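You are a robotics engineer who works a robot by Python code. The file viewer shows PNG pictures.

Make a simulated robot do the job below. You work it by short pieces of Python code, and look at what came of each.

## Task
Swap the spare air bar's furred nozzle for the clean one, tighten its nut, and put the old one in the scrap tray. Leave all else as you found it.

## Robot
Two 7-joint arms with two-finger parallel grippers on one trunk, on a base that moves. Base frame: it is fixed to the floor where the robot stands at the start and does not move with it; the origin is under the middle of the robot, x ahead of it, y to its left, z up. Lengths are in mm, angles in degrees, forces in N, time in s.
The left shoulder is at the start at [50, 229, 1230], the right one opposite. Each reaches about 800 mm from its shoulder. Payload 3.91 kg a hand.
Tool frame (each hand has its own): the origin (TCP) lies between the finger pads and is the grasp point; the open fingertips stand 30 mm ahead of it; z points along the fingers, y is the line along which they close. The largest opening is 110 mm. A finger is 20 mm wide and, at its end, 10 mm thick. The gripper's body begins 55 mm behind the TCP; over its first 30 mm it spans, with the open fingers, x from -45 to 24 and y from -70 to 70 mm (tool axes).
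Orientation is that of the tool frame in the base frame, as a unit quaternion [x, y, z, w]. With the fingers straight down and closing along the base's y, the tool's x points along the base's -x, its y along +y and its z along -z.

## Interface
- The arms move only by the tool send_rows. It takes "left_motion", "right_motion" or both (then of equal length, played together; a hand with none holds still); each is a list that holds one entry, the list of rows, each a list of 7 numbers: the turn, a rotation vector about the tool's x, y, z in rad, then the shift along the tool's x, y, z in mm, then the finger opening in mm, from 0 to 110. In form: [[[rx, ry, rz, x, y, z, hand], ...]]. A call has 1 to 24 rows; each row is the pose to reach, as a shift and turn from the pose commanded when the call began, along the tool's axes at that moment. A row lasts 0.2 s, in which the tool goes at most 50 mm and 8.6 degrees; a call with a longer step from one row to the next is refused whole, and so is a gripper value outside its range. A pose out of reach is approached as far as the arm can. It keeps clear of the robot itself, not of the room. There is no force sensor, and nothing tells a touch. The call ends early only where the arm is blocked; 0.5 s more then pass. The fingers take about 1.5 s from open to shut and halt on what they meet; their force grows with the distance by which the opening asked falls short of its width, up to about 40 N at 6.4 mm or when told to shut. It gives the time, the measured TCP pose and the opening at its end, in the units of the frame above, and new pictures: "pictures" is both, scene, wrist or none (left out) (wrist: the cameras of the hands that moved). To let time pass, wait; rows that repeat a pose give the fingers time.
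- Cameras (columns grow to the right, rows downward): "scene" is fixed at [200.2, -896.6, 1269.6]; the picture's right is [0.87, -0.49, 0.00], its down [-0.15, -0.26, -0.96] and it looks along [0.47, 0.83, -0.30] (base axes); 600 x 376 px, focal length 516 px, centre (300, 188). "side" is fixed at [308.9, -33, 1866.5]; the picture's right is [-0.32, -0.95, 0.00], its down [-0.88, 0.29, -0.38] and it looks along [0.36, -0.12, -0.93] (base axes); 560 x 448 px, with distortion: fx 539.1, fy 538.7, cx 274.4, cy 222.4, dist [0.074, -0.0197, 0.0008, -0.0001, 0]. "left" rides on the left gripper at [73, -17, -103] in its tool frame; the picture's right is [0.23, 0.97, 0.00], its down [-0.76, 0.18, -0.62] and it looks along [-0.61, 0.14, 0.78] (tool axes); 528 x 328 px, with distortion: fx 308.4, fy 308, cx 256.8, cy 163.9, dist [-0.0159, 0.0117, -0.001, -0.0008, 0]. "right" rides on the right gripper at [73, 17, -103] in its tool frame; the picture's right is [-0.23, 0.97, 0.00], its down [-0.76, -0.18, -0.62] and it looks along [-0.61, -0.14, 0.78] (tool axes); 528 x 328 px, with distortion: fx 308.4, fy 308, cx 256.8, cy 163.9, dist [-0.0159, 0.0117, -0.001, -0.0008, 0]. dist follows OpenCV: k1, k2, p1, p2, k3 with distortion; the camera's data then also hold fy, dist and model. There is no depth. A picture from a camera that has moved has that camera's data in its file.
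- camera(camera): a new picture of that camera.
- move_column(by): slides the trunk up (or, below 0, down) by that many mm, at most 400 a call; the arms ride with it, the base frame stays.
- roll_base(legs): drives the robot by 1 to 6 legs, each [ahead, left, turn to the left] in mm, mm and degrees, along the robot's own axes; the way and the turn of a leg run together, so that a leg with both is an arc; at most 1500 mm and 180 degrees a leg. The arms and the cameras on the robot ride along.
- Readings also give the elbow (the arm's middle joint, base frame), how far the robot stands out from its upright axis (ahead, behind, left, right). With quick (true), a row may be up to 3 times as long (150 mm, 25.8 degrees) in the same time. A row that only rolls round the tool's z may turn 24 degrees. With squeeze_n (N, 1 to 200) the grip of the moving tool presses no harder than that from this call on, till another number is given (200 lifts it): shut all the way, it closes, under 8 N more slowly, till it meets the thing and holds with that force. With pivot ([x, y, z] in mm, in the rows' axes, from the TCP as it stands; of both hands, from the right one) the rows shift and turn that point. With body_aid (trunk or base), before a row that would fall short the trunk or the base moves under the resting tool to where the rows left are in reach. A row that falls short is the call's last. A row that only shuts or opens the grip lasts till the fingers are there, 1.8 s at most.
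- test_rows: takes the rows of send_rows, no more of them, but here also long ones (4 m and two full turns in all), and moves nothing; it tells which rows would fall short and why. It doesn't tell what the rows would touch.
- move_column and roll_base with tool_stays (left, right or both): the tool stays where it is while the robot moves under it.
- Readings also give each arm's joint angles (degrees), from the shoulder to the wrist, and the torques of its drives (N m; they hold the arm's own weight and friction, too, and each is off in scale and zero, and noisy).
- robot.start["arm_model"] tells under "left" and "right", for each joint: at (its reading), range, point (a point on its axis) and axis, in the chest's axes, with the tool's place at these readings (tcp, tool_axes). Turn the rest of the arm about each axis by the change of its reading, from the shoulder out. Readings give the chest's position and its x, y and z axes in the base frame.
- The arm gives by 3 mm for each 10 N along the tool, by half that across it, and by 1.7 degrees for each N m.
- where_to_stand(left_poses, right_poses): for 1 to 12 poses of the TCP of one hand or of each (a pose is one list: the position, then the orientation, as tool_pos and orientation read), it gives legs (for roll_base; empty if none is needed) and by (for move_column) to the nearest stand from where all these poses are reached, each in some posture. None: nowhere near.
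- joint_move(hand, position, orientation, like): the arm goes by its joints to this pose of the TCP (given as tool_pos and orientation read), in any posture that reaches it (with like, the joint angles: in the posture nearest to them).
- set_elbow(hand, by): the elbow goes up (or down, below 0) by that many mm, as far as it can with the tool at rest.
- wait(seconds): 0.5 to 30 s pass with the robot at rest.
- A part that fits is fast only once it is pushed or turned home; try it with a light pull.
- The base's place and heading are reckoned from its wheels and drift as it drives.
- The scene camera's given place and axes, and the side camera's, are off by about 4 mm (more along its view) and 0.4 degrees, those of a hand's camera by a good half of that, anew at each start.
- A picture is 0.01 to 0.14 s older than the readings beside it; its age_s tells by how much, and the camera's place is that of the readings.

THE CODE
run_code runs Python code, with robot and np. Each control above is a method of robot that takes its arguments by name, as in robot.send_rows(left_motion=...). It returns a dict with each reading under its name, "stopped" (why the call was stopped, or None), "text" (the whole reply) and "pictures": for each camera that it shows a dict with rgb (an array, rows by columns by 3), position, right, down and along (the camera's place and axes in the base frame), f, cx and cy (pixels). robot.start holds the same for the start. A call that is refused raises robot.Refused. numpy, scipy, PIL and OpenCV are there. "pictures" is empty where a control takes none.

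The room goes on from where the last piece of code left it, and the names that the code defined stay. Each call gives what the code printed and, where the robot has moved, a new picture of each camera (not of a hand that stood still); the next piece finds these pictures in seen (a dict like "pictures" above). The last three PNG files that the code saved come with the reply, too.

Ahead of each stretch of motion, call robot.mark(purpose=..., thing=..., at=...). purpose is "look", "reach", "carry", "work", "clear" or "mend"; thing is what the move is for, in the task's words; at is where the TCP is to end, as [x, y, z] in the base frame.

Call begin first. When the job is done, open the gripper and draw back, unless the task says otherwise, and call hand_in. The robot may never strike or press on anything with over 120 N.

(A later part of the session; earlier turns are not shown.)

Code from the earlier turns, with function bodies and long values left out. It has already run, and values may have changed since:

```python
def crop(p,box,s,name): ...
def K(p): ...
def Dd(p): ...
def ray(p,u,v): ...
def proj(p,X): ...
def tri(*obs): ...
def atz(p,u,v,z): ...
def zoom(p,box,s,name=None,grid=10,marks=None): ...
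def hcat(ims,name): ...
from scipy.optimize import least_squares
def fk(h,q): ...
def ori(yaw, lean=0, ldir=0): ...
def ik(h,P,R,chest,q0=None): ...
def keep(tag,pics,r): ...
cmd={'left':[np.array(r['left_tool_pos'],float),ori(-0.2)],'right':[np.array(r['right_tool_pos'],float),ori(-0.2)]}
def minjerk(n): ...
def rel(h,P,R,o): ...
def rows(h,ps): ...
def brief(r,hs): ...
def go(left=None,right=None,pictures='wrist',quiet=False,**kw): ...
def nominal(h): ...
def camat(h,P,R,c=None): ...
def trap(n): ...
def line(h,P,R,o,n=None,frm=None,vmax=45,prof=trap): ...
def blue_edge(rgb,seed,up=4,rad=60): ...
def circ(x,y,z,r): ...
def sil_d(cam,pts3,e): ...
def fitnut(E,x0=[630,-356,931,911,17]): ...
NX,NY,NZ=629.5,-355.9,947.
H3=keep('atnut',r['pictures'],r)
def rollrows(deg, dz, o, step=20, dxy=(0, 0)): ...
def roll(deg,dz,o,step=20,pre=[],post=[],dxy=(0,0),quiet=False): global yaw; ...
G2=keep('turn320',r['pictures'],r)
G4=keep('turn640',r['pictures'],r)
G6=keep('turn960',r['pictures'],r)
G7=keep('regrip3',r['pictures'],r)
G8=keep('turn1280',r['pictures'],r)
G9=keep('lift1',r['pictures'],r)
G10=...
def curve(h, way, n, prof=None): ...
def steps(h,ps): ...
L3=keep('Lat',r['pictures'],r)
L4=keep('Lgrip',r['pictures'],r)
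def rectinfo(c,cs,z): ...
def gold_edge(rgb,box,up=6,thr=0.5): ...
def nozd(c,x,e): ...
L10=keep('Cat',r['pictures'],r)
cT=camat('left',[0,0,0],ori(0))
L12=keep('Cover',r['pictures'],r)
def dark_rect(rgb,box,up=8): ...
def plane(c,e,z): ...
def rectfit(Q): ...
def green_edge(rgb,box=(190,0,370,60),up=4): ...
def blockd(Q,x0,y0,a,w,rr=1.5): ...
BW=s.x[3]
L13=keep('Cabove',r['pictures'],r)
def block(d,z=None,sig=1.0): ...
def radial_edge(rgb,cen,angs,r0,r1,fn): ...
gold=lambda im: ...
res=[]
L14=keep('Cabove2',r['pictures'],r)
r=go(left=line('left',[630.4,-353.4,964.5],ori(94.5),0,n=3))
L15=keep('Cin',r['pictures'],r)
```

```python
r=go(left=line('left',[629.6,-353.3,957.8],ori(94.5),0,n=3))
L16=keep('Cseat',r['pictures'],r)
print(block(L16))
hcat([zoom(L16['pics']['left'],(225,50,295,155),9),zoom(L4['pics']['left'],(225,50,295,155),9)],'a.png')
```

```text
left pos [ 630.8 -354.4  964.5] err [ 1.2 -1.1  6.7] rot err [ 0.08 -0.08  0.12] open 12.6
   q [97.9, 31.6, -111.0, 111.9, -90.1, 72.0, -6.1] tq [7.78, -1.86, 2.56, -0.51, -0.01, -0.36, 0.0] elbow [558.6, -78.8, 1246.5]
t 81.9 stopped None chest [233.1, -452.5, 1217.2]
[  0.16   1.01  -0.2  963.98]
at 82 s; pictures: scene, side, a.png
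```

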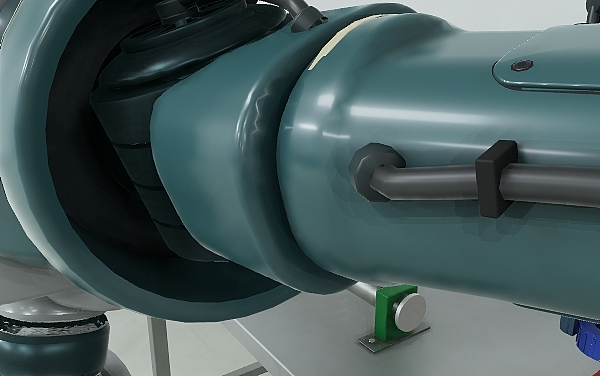

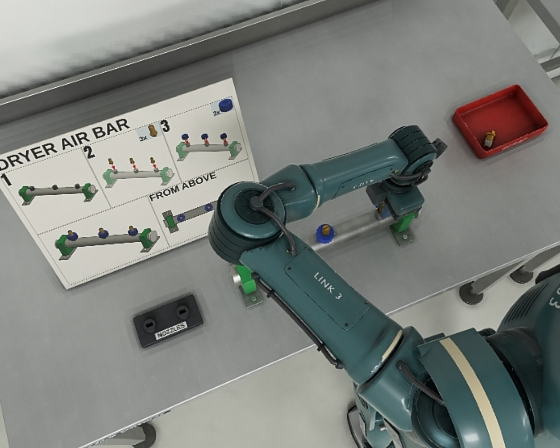

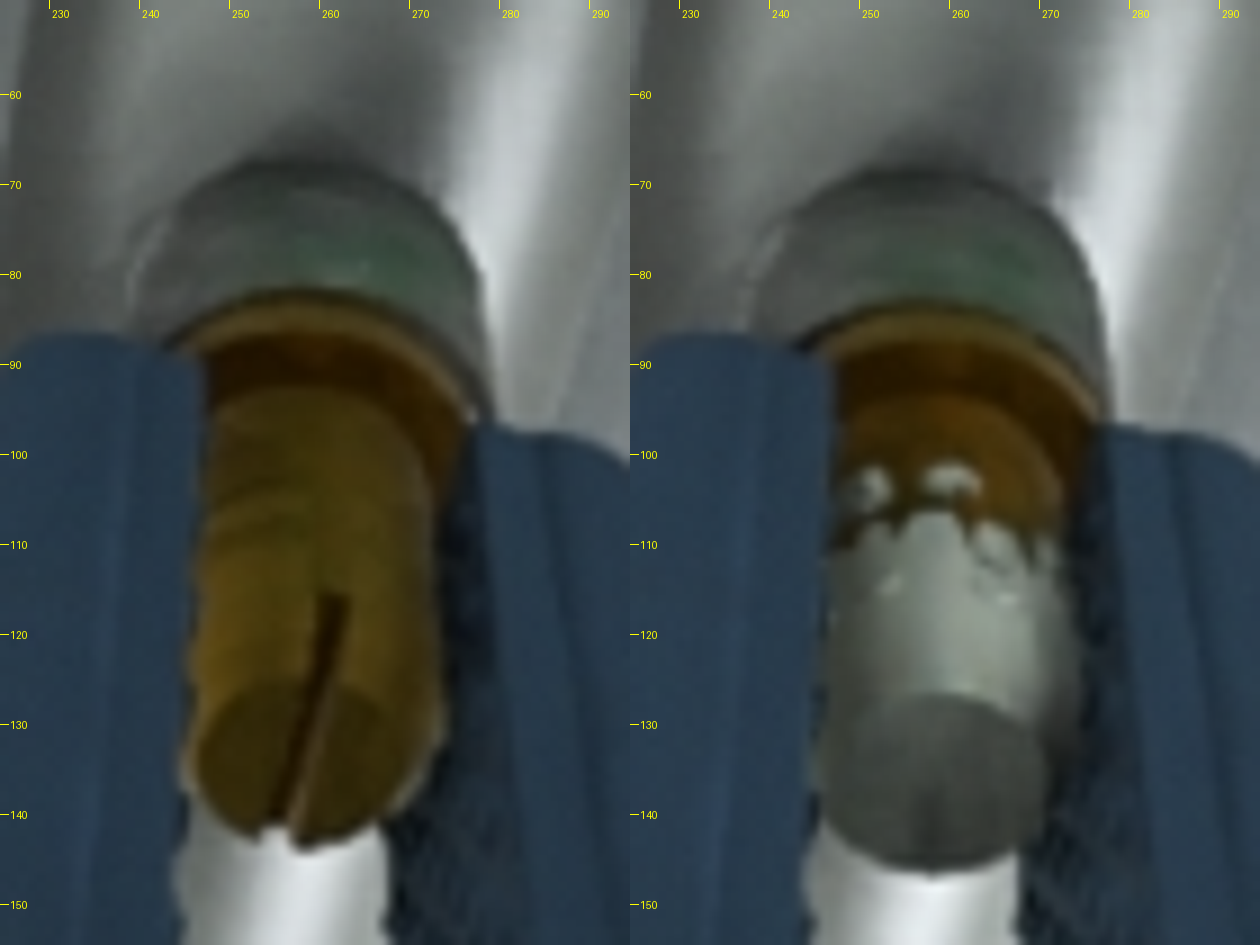

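```python
r=go(left=line('left',[628.7,-353.3,954.3],ori(94.5),0,n=3))
L17=keep('Cseat2',r['pictures'],r)
print(block(L17))
hcat([zoom(d['pics']['left'],(228,55,290,155),9) for d in (L16,L17,L4)],'a.png')
```

```text
left pos [ 630.5 -354.5  964.5] err [ 1.8 -1.2 10.2] rot err [ 0.1  -0.4   0.28] open 12.6
   q [97.9, 31.6, -111.0, 112.1, -90.5, 71.9, -5.6] tq [5.58, -1.25, 0.45, 1.15, 0.62, -0.45, -0.03] elbow [558.6, -78.8, 1246.5]
t 82.8 stopped None chest [233.1, -452.5, 1217.0]
[  0.21   1.08  -0.36 963.79]
at 83 s; pictures: scene, side, a.png
```

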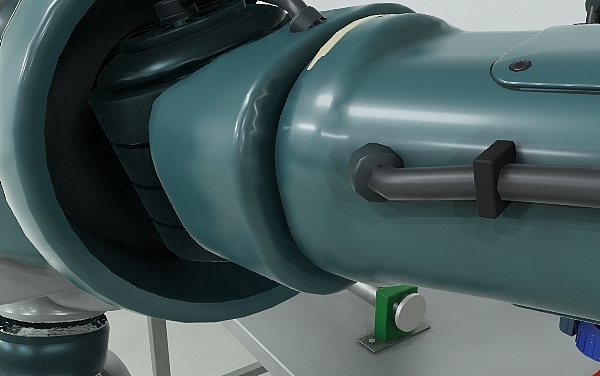

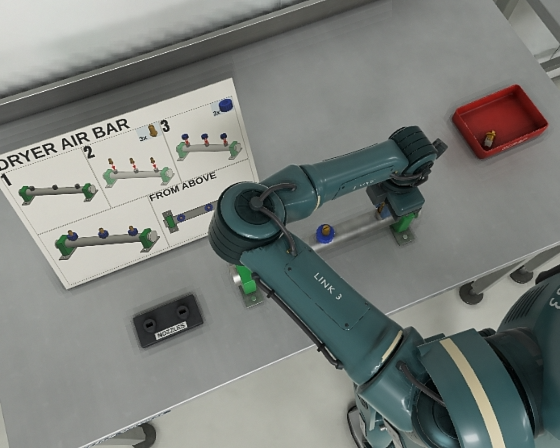

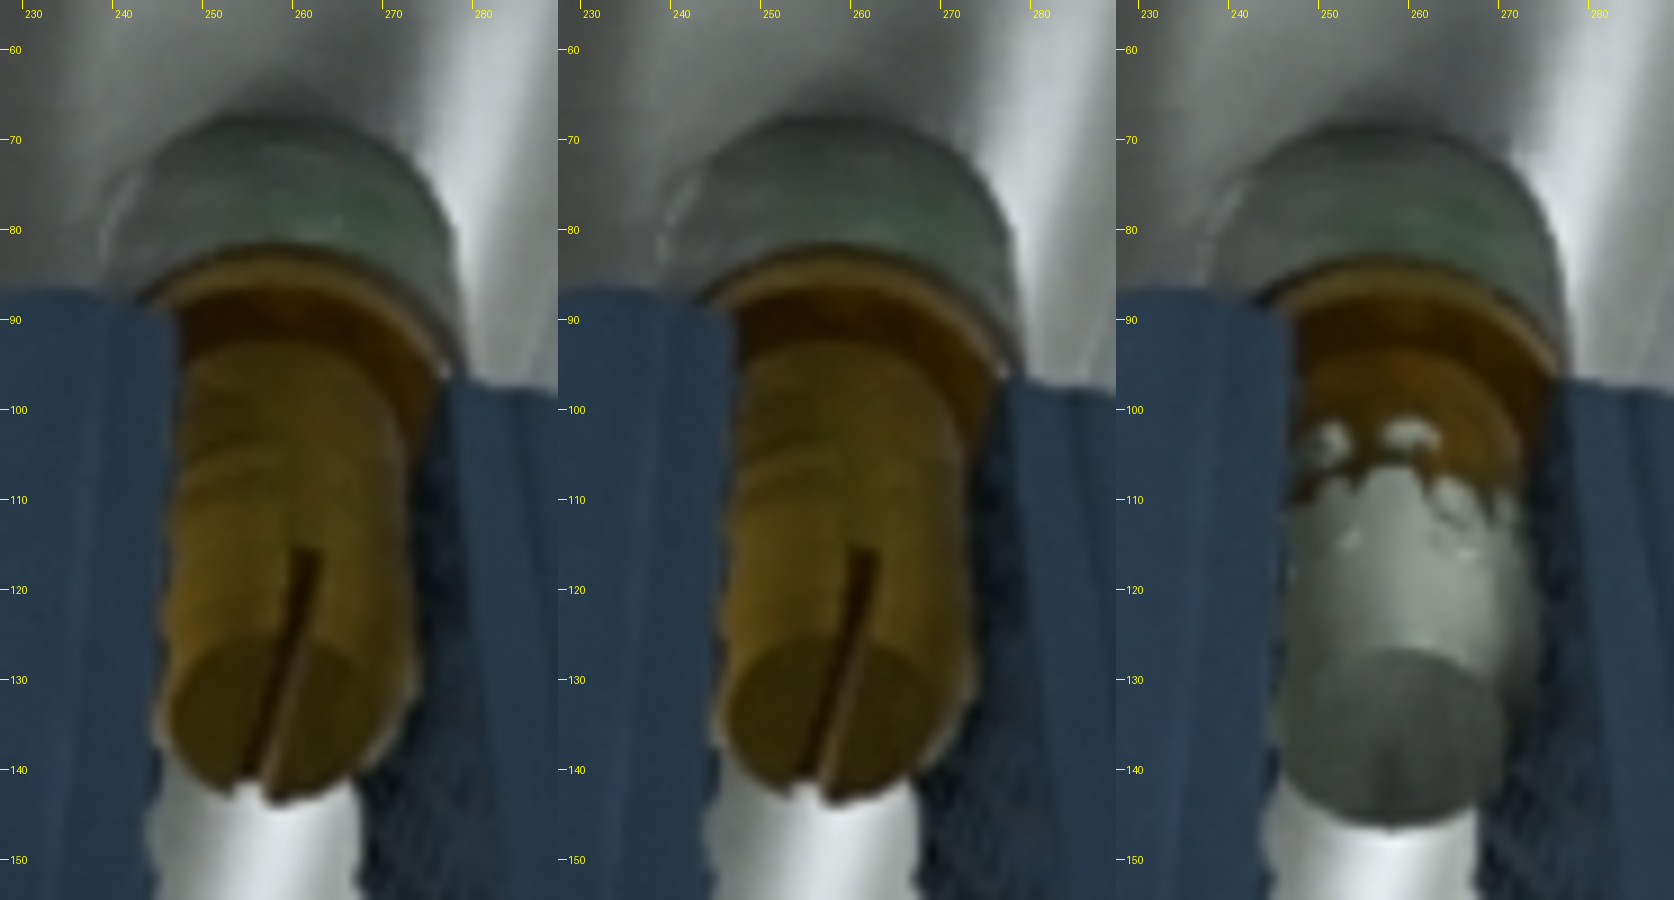

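```python
robot.mark(purpose="clear",thing="clean nozzle",at=[600,-60,1070])
Pn=np.array([630.3,-353.4,962.0]);cm=cmd['left'][1]
r=go(left=line('left',Pn,cm,0,n=2)+[(Pn,cm,28)])
L18=keep('Crel',r['pictures'],r)
print(block(L18))
hcat([zoom(d['pics']['left'],(222,55,292,155),9) for d in (L18,L3)],'a.png')
e=radial_edge(L18['pics']['left']['rgb'],(258,103),np.arange(-120,121,6),16,25,gold)
b=block(L18)
for dz in (0,1,2):
    zf=927.8+dz-b[3]
    s=least_squares(lambda x:sil_d(cT,np.r_[circ(x[0],x[1],zf,x[2]),circ(x[0],x[1],zf-3,x[2])],e),[-1,0.1,10],loss='soft_l1',f_scale=0.3)
    print(dz,s.x-[b[0],b[1],0])
```

```text
left pos [ 629.  -354.9  964.5] err [-1.3 -1.5  2.5] rot err [ 0.01 -0.16  0.12] open 27.5
   q [97.9, 31.8, -111.0, 112.4, -90.4, 71.9, -5.6] tq [11.67, 1.46, 5.5, -0.73, -0.12, 0.0, -0.17] elbow [555.1, -76.7, 1248.3]
t 83.8 stopped None chest [233.0, -452.8, 1215.8]
[  0.35  -0.05  -0.32 964.01]
0 [-0.64 -0.74  9.94]
1 [-1.15 -0.85  9.87]
2 [-1.65 -0.96  9.79]
at 84 s; pictures: scene, left, side, a.png
```

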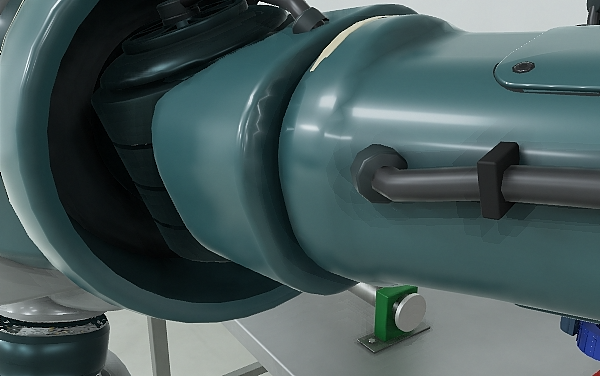

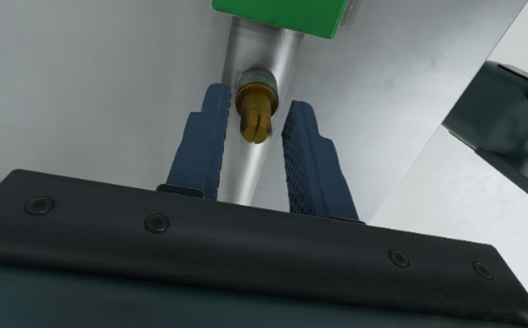

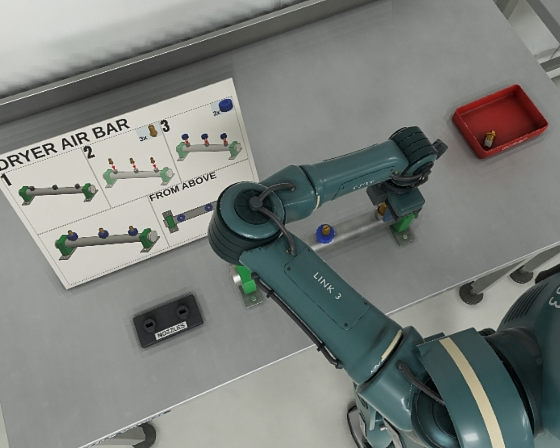

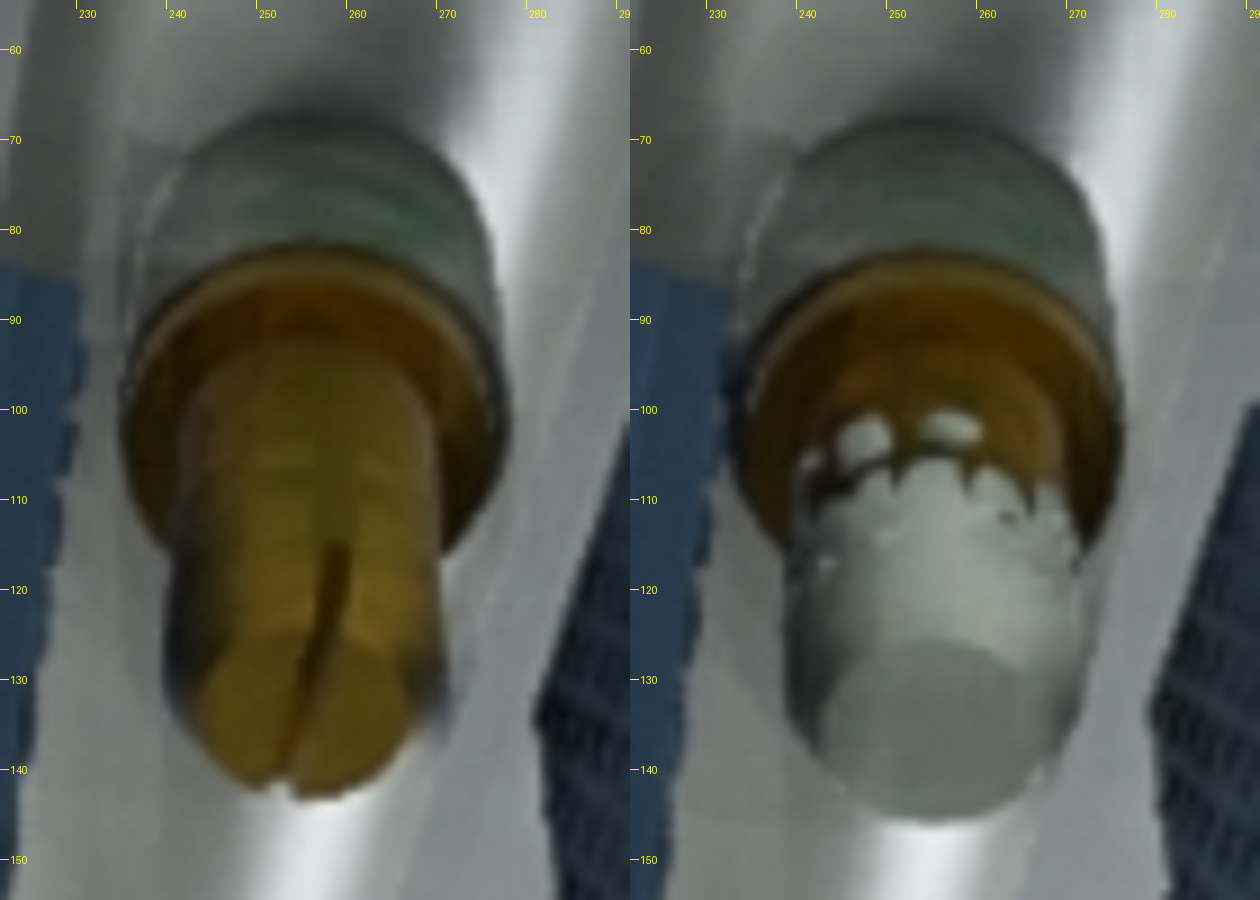

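```python
pr_now=robot.camera(camera='right')['pictures']['right']
cTR=camat('right',[0,0,0],ori(0))
for nm,p in (('H3',H3['pics']['right']),('G7',G7['pics']['right']),('G8',G8['pics']['right']),('G9',G9['pics']['right']),('G10',G10['pics']['right']),('now',pr_now)):
    e=blue_edge(p['rgb'],(255,120))
    e=e[(e[:,0]>222)&(e[:,0]<287)]
    f=lambda x:sil_d(cTR,np.r_[circ(x[0],x[1],-15.5,16.2),circ(x[0],x[1],-15.5-x[2],16.2)],e)
    s=least_squares(f,[0.1,0.1,15.5],loss='soft_l1',f_scale=0.4);print(nm,s.x,np.std(s.fun).round(2))
mk=np.r_[proj(cTR,circ(0,0,-15.5,16.2))[::2],proj(cTR,circ(0,0,-15.5,7.5))[::3]]
hcat([zoom(G8['pics']['right'],(208,70,302,170),9,marks=mk),zoom(pr_now,(208,70,302,170),9,marks=mk)],'a.png')
```

```text
H3 [-0.5  -0.11 16.16] 0.61
G7 [-0.16 -0.32 16.76] 0.61
G8 [-0.31 -0.05 16.44] 1.26
G9 [-0.05 -0.06 16.09] 0.96
G10 [-2.01  0.96 12.93] 1.08
now [-1.57  0.78 13.87] 1.16
at 84 s; pictures: a.png
```

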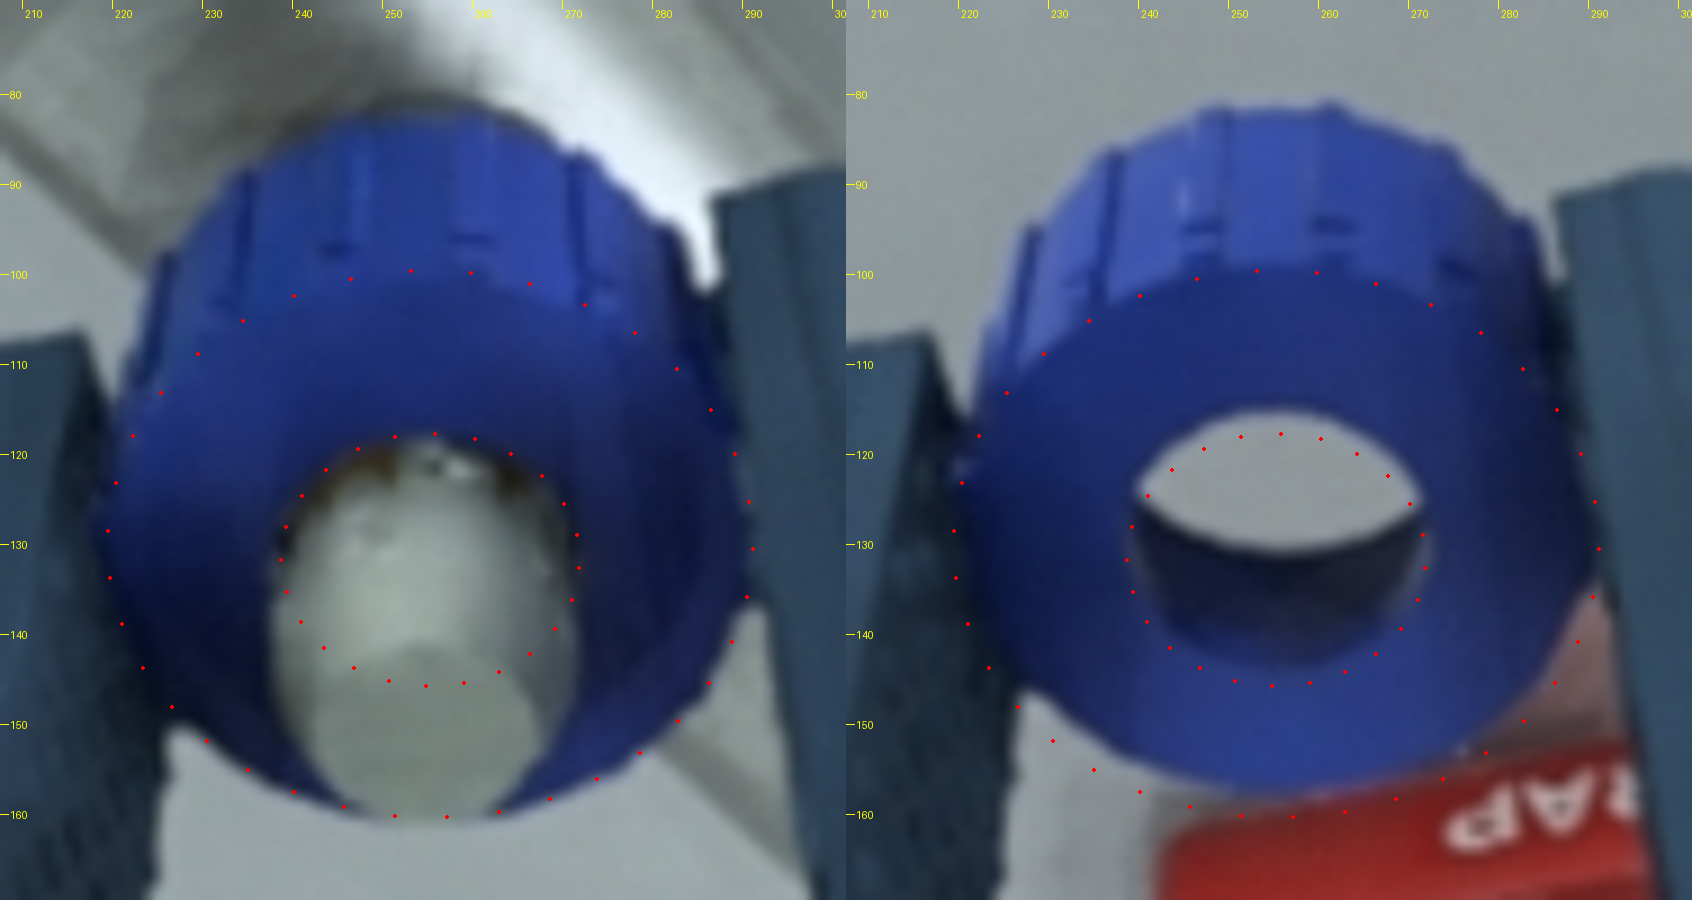

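```python
p0=cmd['left'][0].copy();cm=cmd['left'][1]
plf=curve('left',[(p0+[0,0,50],cm,34),([615,-270,1075],cm,70),([560,-80,1110],cm,110)],11)
prr=[(cmd['right'][0],cmd['right'][1],0)]*4+curve('right',[([615,-440,1055],ori(55),0),([NX,NY-4,1022],ori(65),0),([NX,NY,1006],ori(65),0)],14)
print(steps('left',plf),steps('right',prr))
pl2=plf+[plf[-1]]*(len(prr)-len(plf))
print([int(np.linalg.norm(a[0]-b[0])) for a,b in zip(pl2,prr)])
t=robot.test_rows(left_motion=rows('left',pl2),right_motion=rows('right',prr))['text'];print(t)
if 'every row' in t:
    robot.mark(purpose="carry",thing="nut, onto the clean nozzle",at=[NX,NY,955])
    r=go(left=plf,right=prr,pictures='both',squeeze_n=200)
    N1=keep('Nover',r['pictures'],r);yaw=425.
    hcat([zoom(G10['pics']['right'],(205,40,305,170),5),zoom(N1['pics']['right'],(205,40,305,170),5),zoom(N1['pics']['scene'],(350,215,405,300),9)],'a.png')
```

```text
(np.float64(40.2), np.float64(0.0)) (np.float64(36.0), np.float64(5.4))
[403, 396, 404, 431, 446, 441, 438, 439, 444, 452, 442, 414, 386, 359, 330, 307, 301, 302]
every row is in reach
left pos [ 559.   -82.8 1110.1] err [-1.  -2.8  0.1] rot err [ 0.08 -0.08 -0.04] open 109.8
   q [117.0, 87.1, -101.0, 124.8, -79.8, 102.4, -46.7] tq [5.19, -4.76, 5.42, -0.88, -0.12, 0.09, -0.1] elbow [320.4, 87.7, 1231.8]
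right pos [ 629.3 -353.8 1006.1] err [-0.2  2.1  0.1] rot err [0.04 0.16 0.09] open 32.1
   q [93.1, -2.4, -97.8, 84.8, -86.0, 82.5, -158.5] tq [12.45, 0.84, 6.23, -0.64, 0.01, 0.1, 0.04] elbow [594.7, -648.4, 1232.4]
t 88.0 stopped None chest [232.9, -452.8, 1219.2]
at 88 s; pictures: scene, right, left, side, a.png
```

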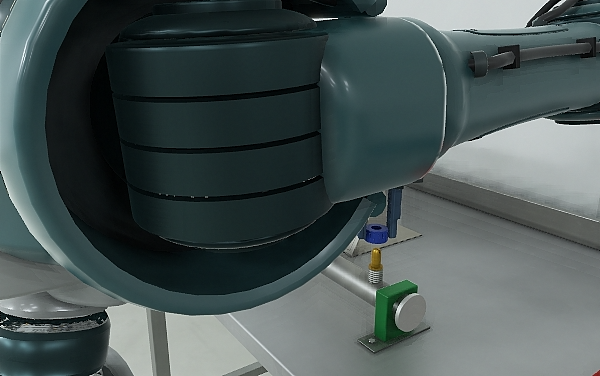

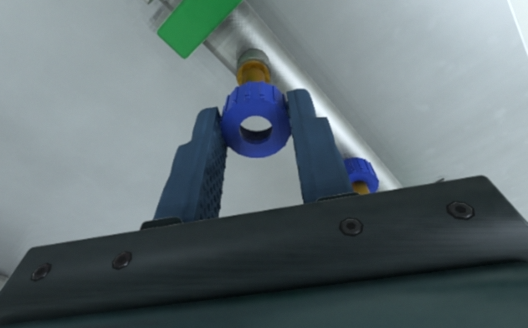

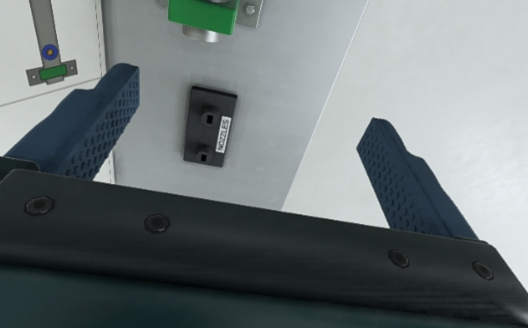

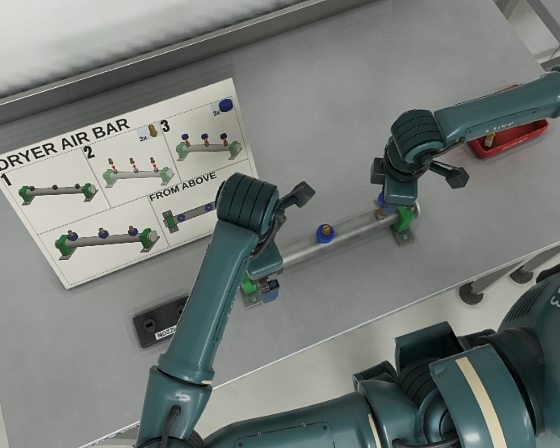

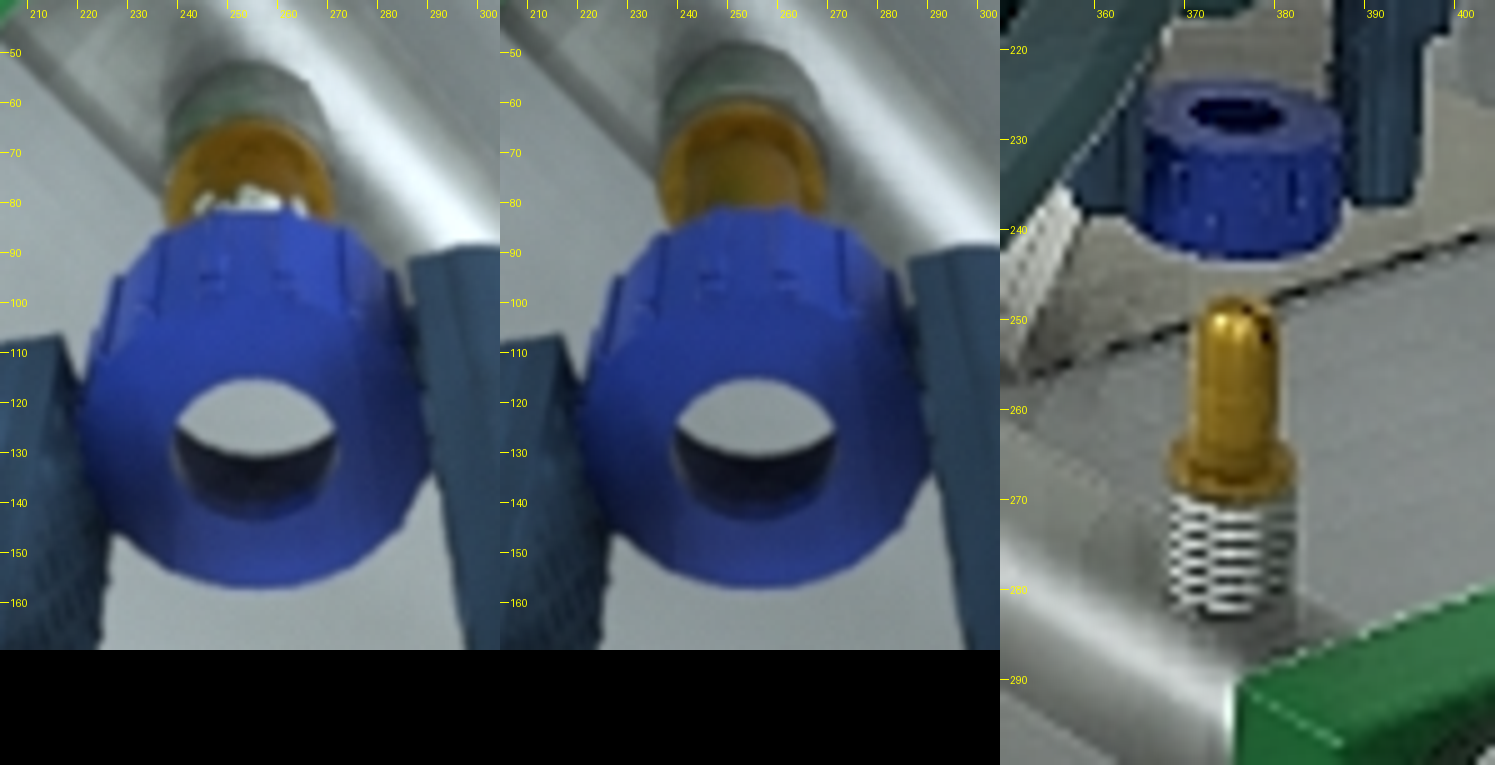

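```python
def flangeR(d,cen,z=None):
    z=z or d['r']['right_tool_pos'][2]
    e=radial_edge(d['pics']['right']['rgb'],cen,np.arange(-84,85,6),12,22,gold)
    s=least_squares(lambda x:sil_d(cTR,np.r_[circ(x[0],x[1],927.8-z,10),circ(x[0],x[1],924.8-z,10)],e),[-1,0.1],loss='soft_l1',f_scale=0.3)
    return s.x,np.std(s.fun).round(2)
print(flangeR(G10,(254,79)),flangeR(N1,(252.7,76)))
e=radial_edge(pr_now['rgb'],(255.4,129.5),np.arange(-60,61,6),10,20,lambda im:im[...,0])
print('hole',[least_squares(lambda x:sil_d(cTR,circ(x[0],x[1],z,7.5),e),[0.1,0.1]).x for z in (-15.5,-17.8)])
r=go(right=line('right',[NX,NY-0.8,993],ori(65),0,n=3),pictures='both')
N2=keep('Ntip',r['pictures'],r)
print(flangeR(N2,(254,85)))
hcat([zoom(N2['pics']['right'],(205,40,305,170),6),zoom(N2['pics']['scene'],(350,215,405,300),9)],'a.png')
```

```text
(array([ 2.32, -1.23]), np.float64(0.24)) (array([ 0.6 , -1.88]), np.float64(0.26))
hole [array([-1.16,  0.28]), array([ 0.09, -0.02])]
right pos [ 629.5 -356.   992.9] err [ 0.   0.7 -0.1] rot err [0.04 0.16 0.09] open 32.1
   q [92.0, -2.2, -98.8, 85.0, -87.0, 81.5, -158.4] tq [13.02, 1.25, 6.85, -0.62, 0.12, 0.18, 0.0] elbow [591.0, -651.5, 1228.7]
t 89.1 stopped None chest [233.1, -452.7, 1219.0]
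(array([ 2.29, -1.  ]), np.float64(0.5))
at 89 s; pictures: scene, right, side, a.png
```

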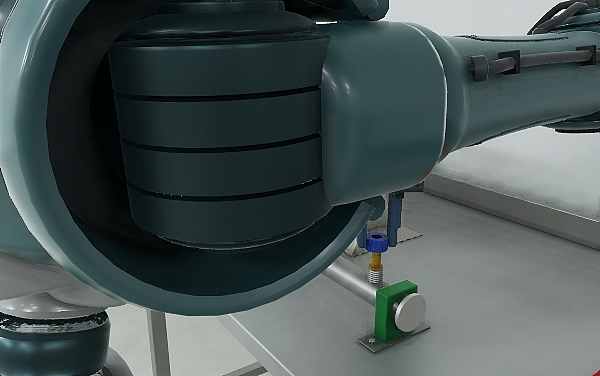

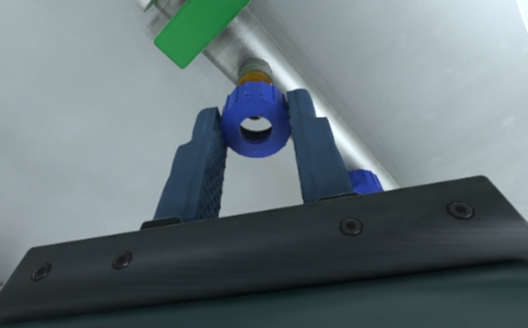

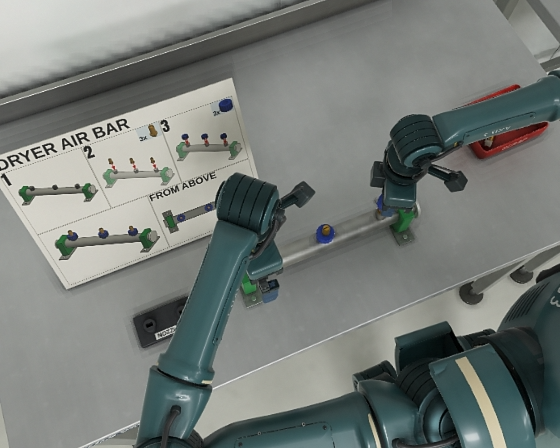

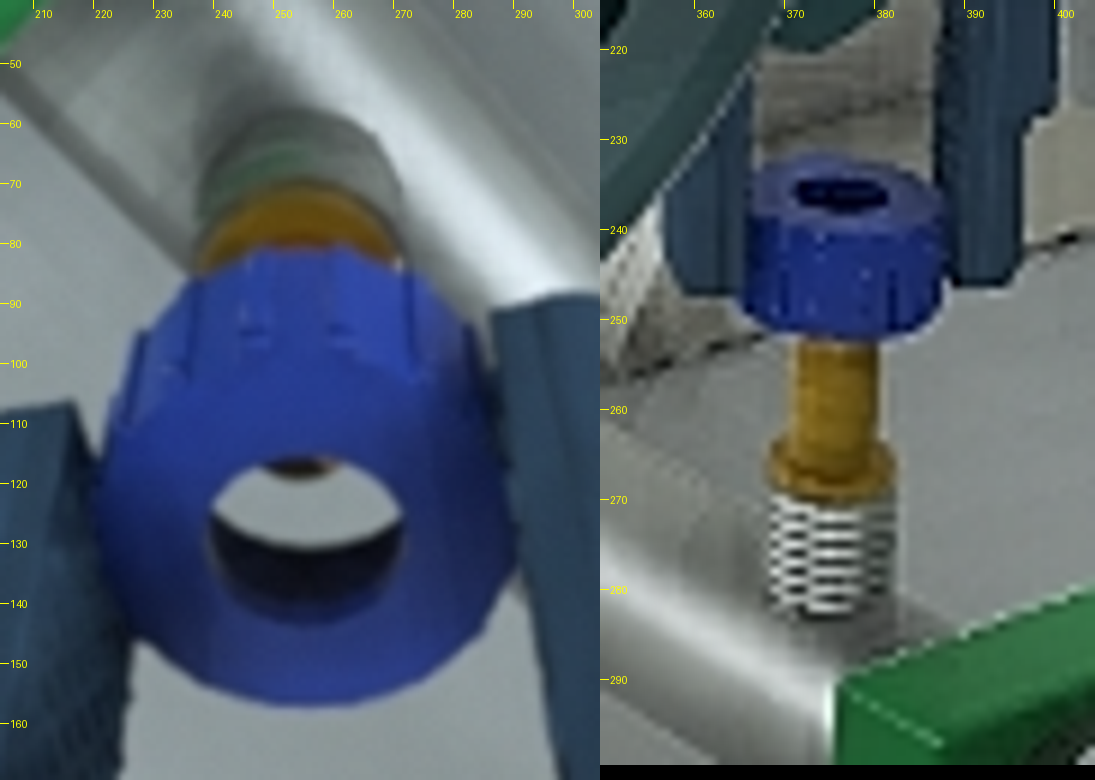

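```python
def blockR(d,z=None,x0=None):
    z=z or d['r']['right_tool_pos'][2]
    e=green_edge(d['pics']['right']['rgb'],box=(110,0,270,110))
    Q=plane(cTR,e,912.5-z)
    a=np.radians(29.3);U=Q[:,:2]@[np.cos(a),np.sin(a)];V=Q[:,:2]@[-np.sin(a),np.cos(a)]
    k=(U>-50)&(V<20)
    s=least_squares(lambda x:blockd(Q[k],x[0],x[1],x[2],BW),[-30,-17,29.3],loss='soft_l1',f_scale=0.2)
    return s.x,np.std(s.fun).round(2),z
for d in (G2,G4,G6,G8,G9,G10,N1,N2):print(d['tag'],blockR(d),d['cmd']['right'][0])
print('tip far edge',plane(cTR,[[254.3,119.2]],954.5-993))
hcat([zoom(d['pics']['right'],(110,0,300,170),4.5) for d in (G8,N2)],'a.png')
```

```text
turn320 (array([-28.85, -16.88,  29.5 ]), np.float64(0.12), 950.1) [ 629.5 -355.9  950.6]
turn640 (array([-28.53, -16.76,  29.18]), np.float64(0.1), 951.5) [ 629.5 -355.9  952.7]
turn960 (array([-28.54, -16.17,  29.21]), np.float64(0.11), 951.7) [ 629.5 -355.9  954.6]
turn1280 (array([-29.01, -16.7 ,  29.5 ]), np.float64(0.1), 956.3) [ 629.5 -355.9  956.6]
lift1 (array([-27.97, -17.43,  29.29]), np.float64(0.12), 962.4) [ 629.5 -355.9  963. ]
lift2 (array([-27.35, -18.13,  29.26]), np.float64(0.1), 1005.2) [ 629.5 -355.9 1005. ]
Nover (array([-29.63, -17.86,  29.21]), np.float64(0.1), 1006.1) [ 629.5 -355.9 1006. ]
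Ntip (array([-27.94, -17.15,  29.34]), np.float64(0.11), 992.9) [ 629.5 -356.7  993. ]
tip far edge [[  6.37  -2.15 -38.5 ]]
at 89 s; pictures: a.png
```

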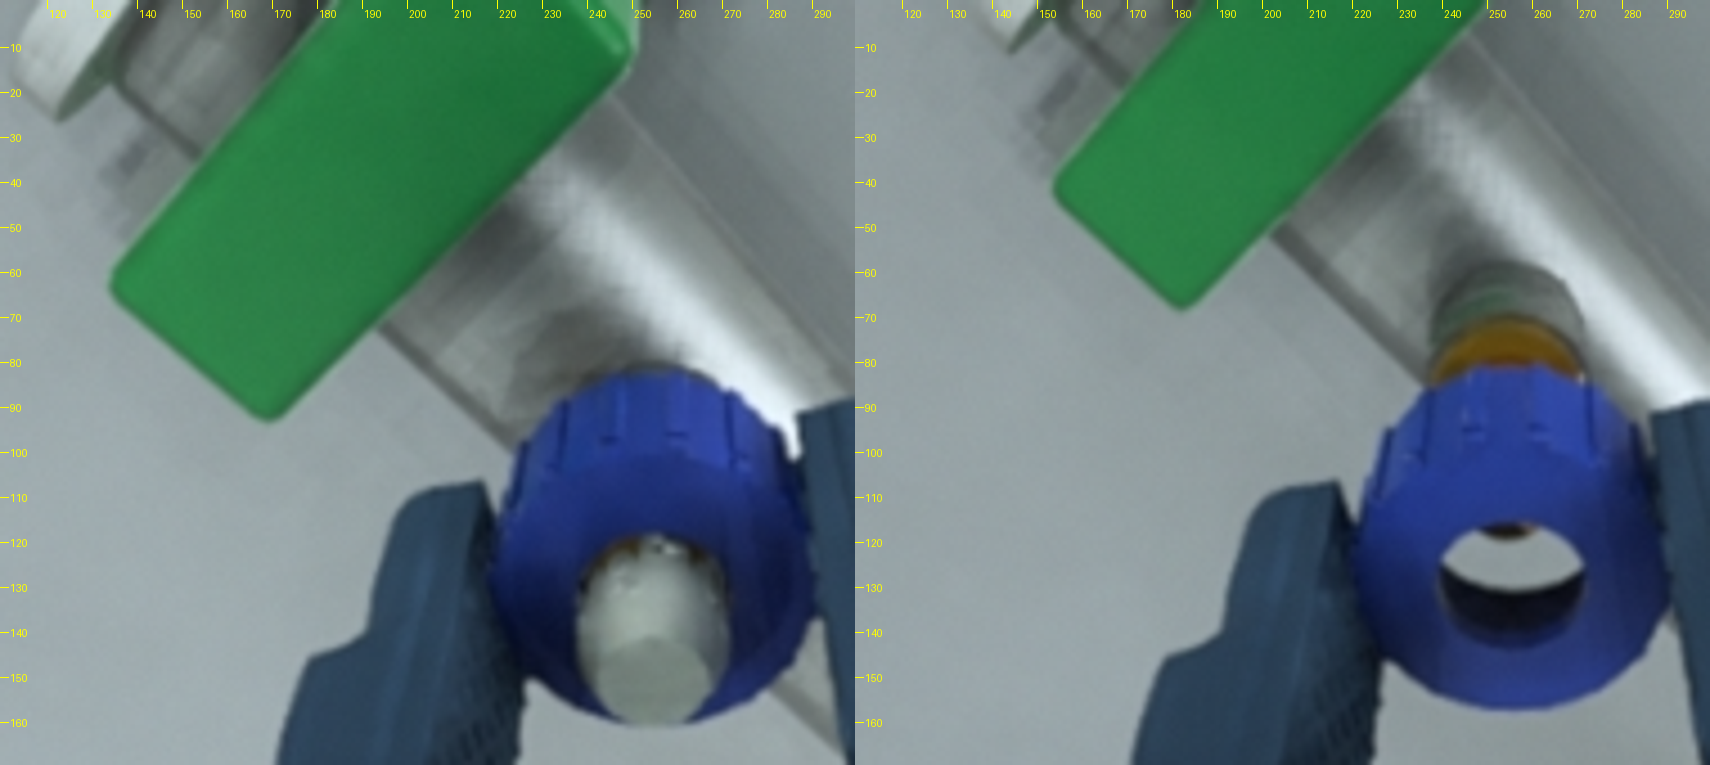

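```python
NX2,NY2=630.3,-356.0
ps=[(np.array([NX2,NY2,z]),ori(65),0) for z in (991,987,982,976,970,965,961)]
r=go(right=ps,pictures='both')
N3=keep('Ndown',r['pictures'],r)
print(blockR(N3))
hcat([zoom(N3['pics']['right'],(205,60,305,180),6),zoom(G9['pics']['right'],(205,60,305,180),6),zoom(N3['pics']['scene'],(350,225,405,300),9)],'a.png')
```

```text
right pos [ 629.9 -354.8  963.4] err [-0.4  1.2  2.4] rot err [-0.06  0.1   0.09] open 32.1
   q [89.1, -3.0, -101.2, 83.4, -89.6, 78.9, -158.7] tq [11.09, 0.13, 4.82, 0.02, 0.07, -0.13, 0.06] elbow [593.7, -646.9, 1209.6]
t 90.7 stopped None chest [232.8, -452.8, 1219.1]
(array([-29.16, -16.81,  29.35]), np.float64(0.11), 963.4)
at 91 s; pictures: scene, right, side, a.png
```

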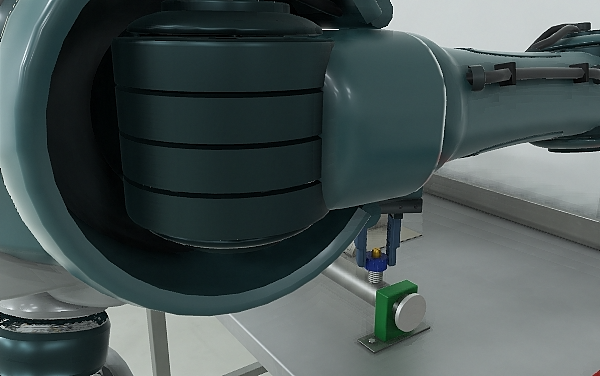

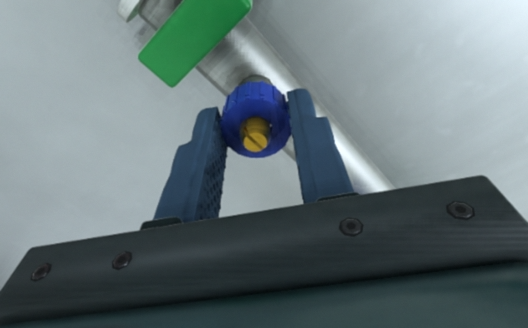

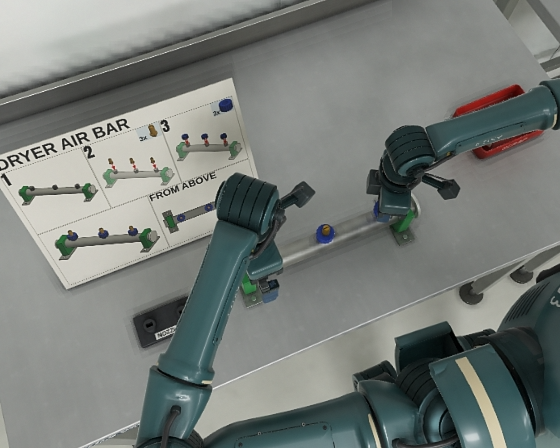

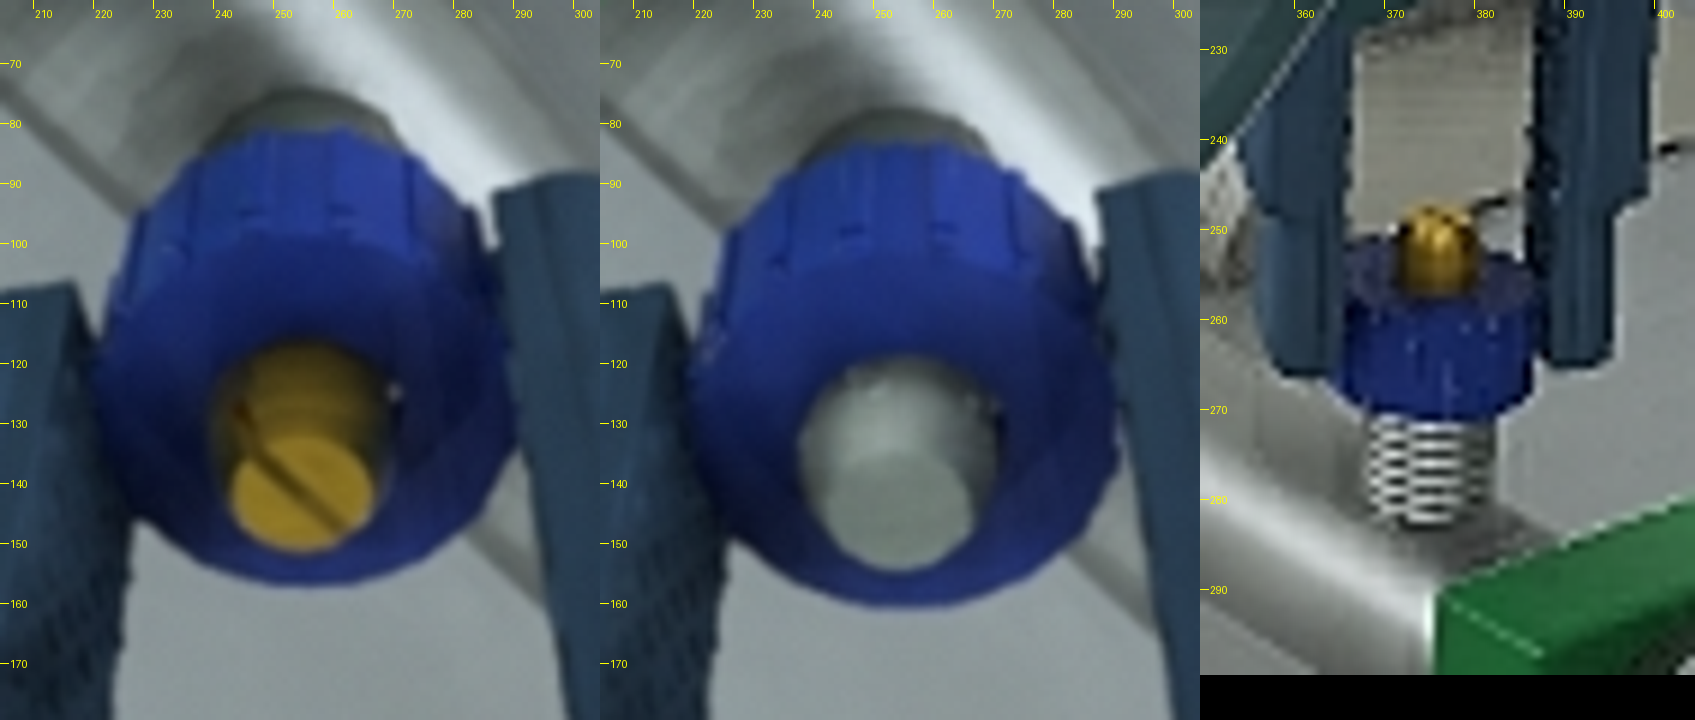

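```python
robot.mark(purpose="work",thing="screw the nut on and tighten it",at=[NX2,NY2,947])
r=roll(-80,-5,0,step=12)
N4=keep('Nstart',r['pictures'],r)
scn=robot.camera(camera='scene')['pictures']['scene']
hcat([zoom(N3['pics']['right'],(205,60,305,180),6),zoom(N4['pics']['right'],(205,60,305,180),6),zoom(scn,(350,225,405,300),9)],'a.png')
```

```text
right pos [ 631.3 -356.9  963.6] err [ 1.  -0.9  7.6] rot err [-0.26 -0.2   0.18] open 32.1
   q [88.9, -2.9, -101.0, 83.5, -90.1, 79.2, -78.9] tq [7.26, -1.31, 2.53, -0.03, 0.4, -0.94, 0.03] elbow [594.1, -647.6, 1212.5]
t 92.8 stopped None chest [233.8, -453.6, 1220.4]
at 93 s; pictures: scene, right, side, a.png
```

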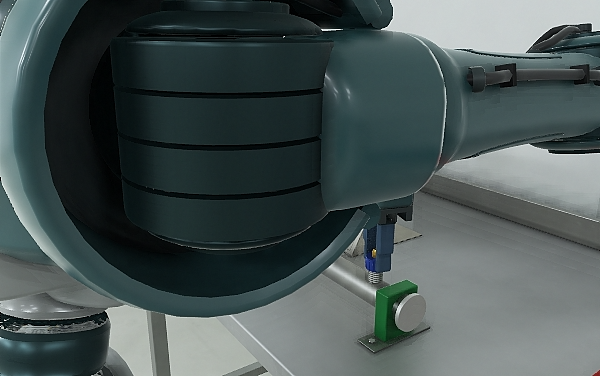

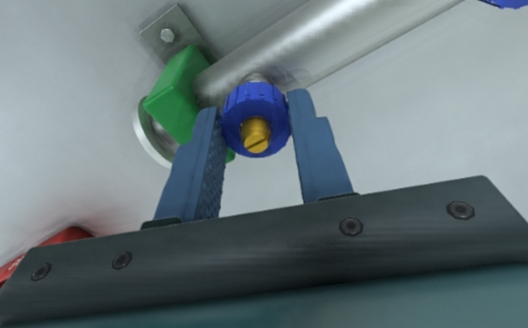

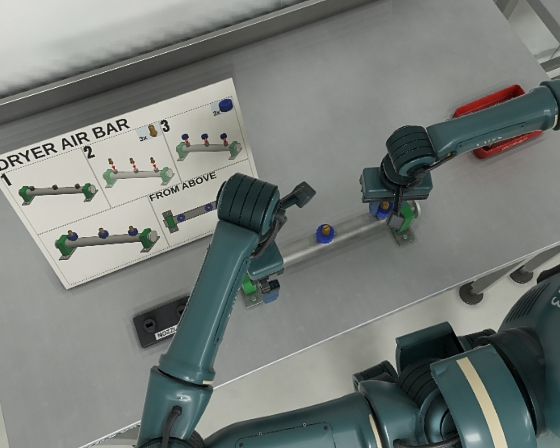

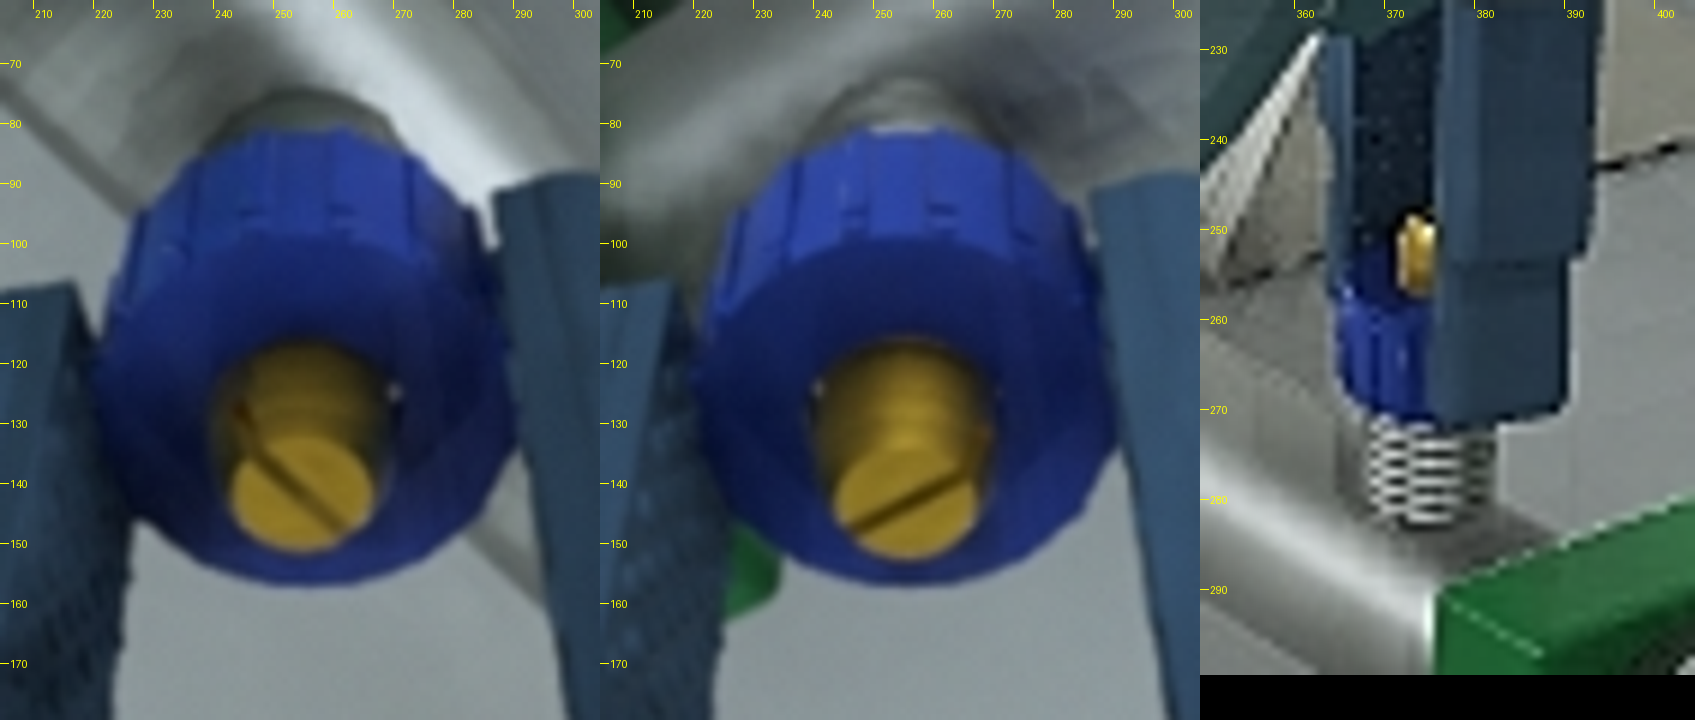

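```python
r=roll(-240,0,0,step=16)
N5=keep('Nstroke1',r['pictures'],r)
scn=robot.camera(camera='scene')['pictures']['scene'];N5['pics']['scene']=scn
hcat([zoom(N4['pics']['right'],(205,60,305,180),6),zoom(N5['pics']['right'],(205,60,305,180),6),zoom(scn,(350,225,405,300),9)],'a.png')
```

```text
right pos [ 629.9 -357.4  955.6] err [-0.4 -1.4 -0.4] rot err [ 0.04 -0.32  0.11] open 32.1
   q [91.1, -3.1, -103.9, 84.1, -87.7, 76.1, 161.6] tq [11.83, 0.56, 6.03, -0.19, 0.46, 0.8, 0.09] elbow [593.5, -648.7, 1211.5]
t 96.4 stopped None chest [235.0, -451.6, 1215.6]
at 96 s; pictures: scene, right, side, a.png
```

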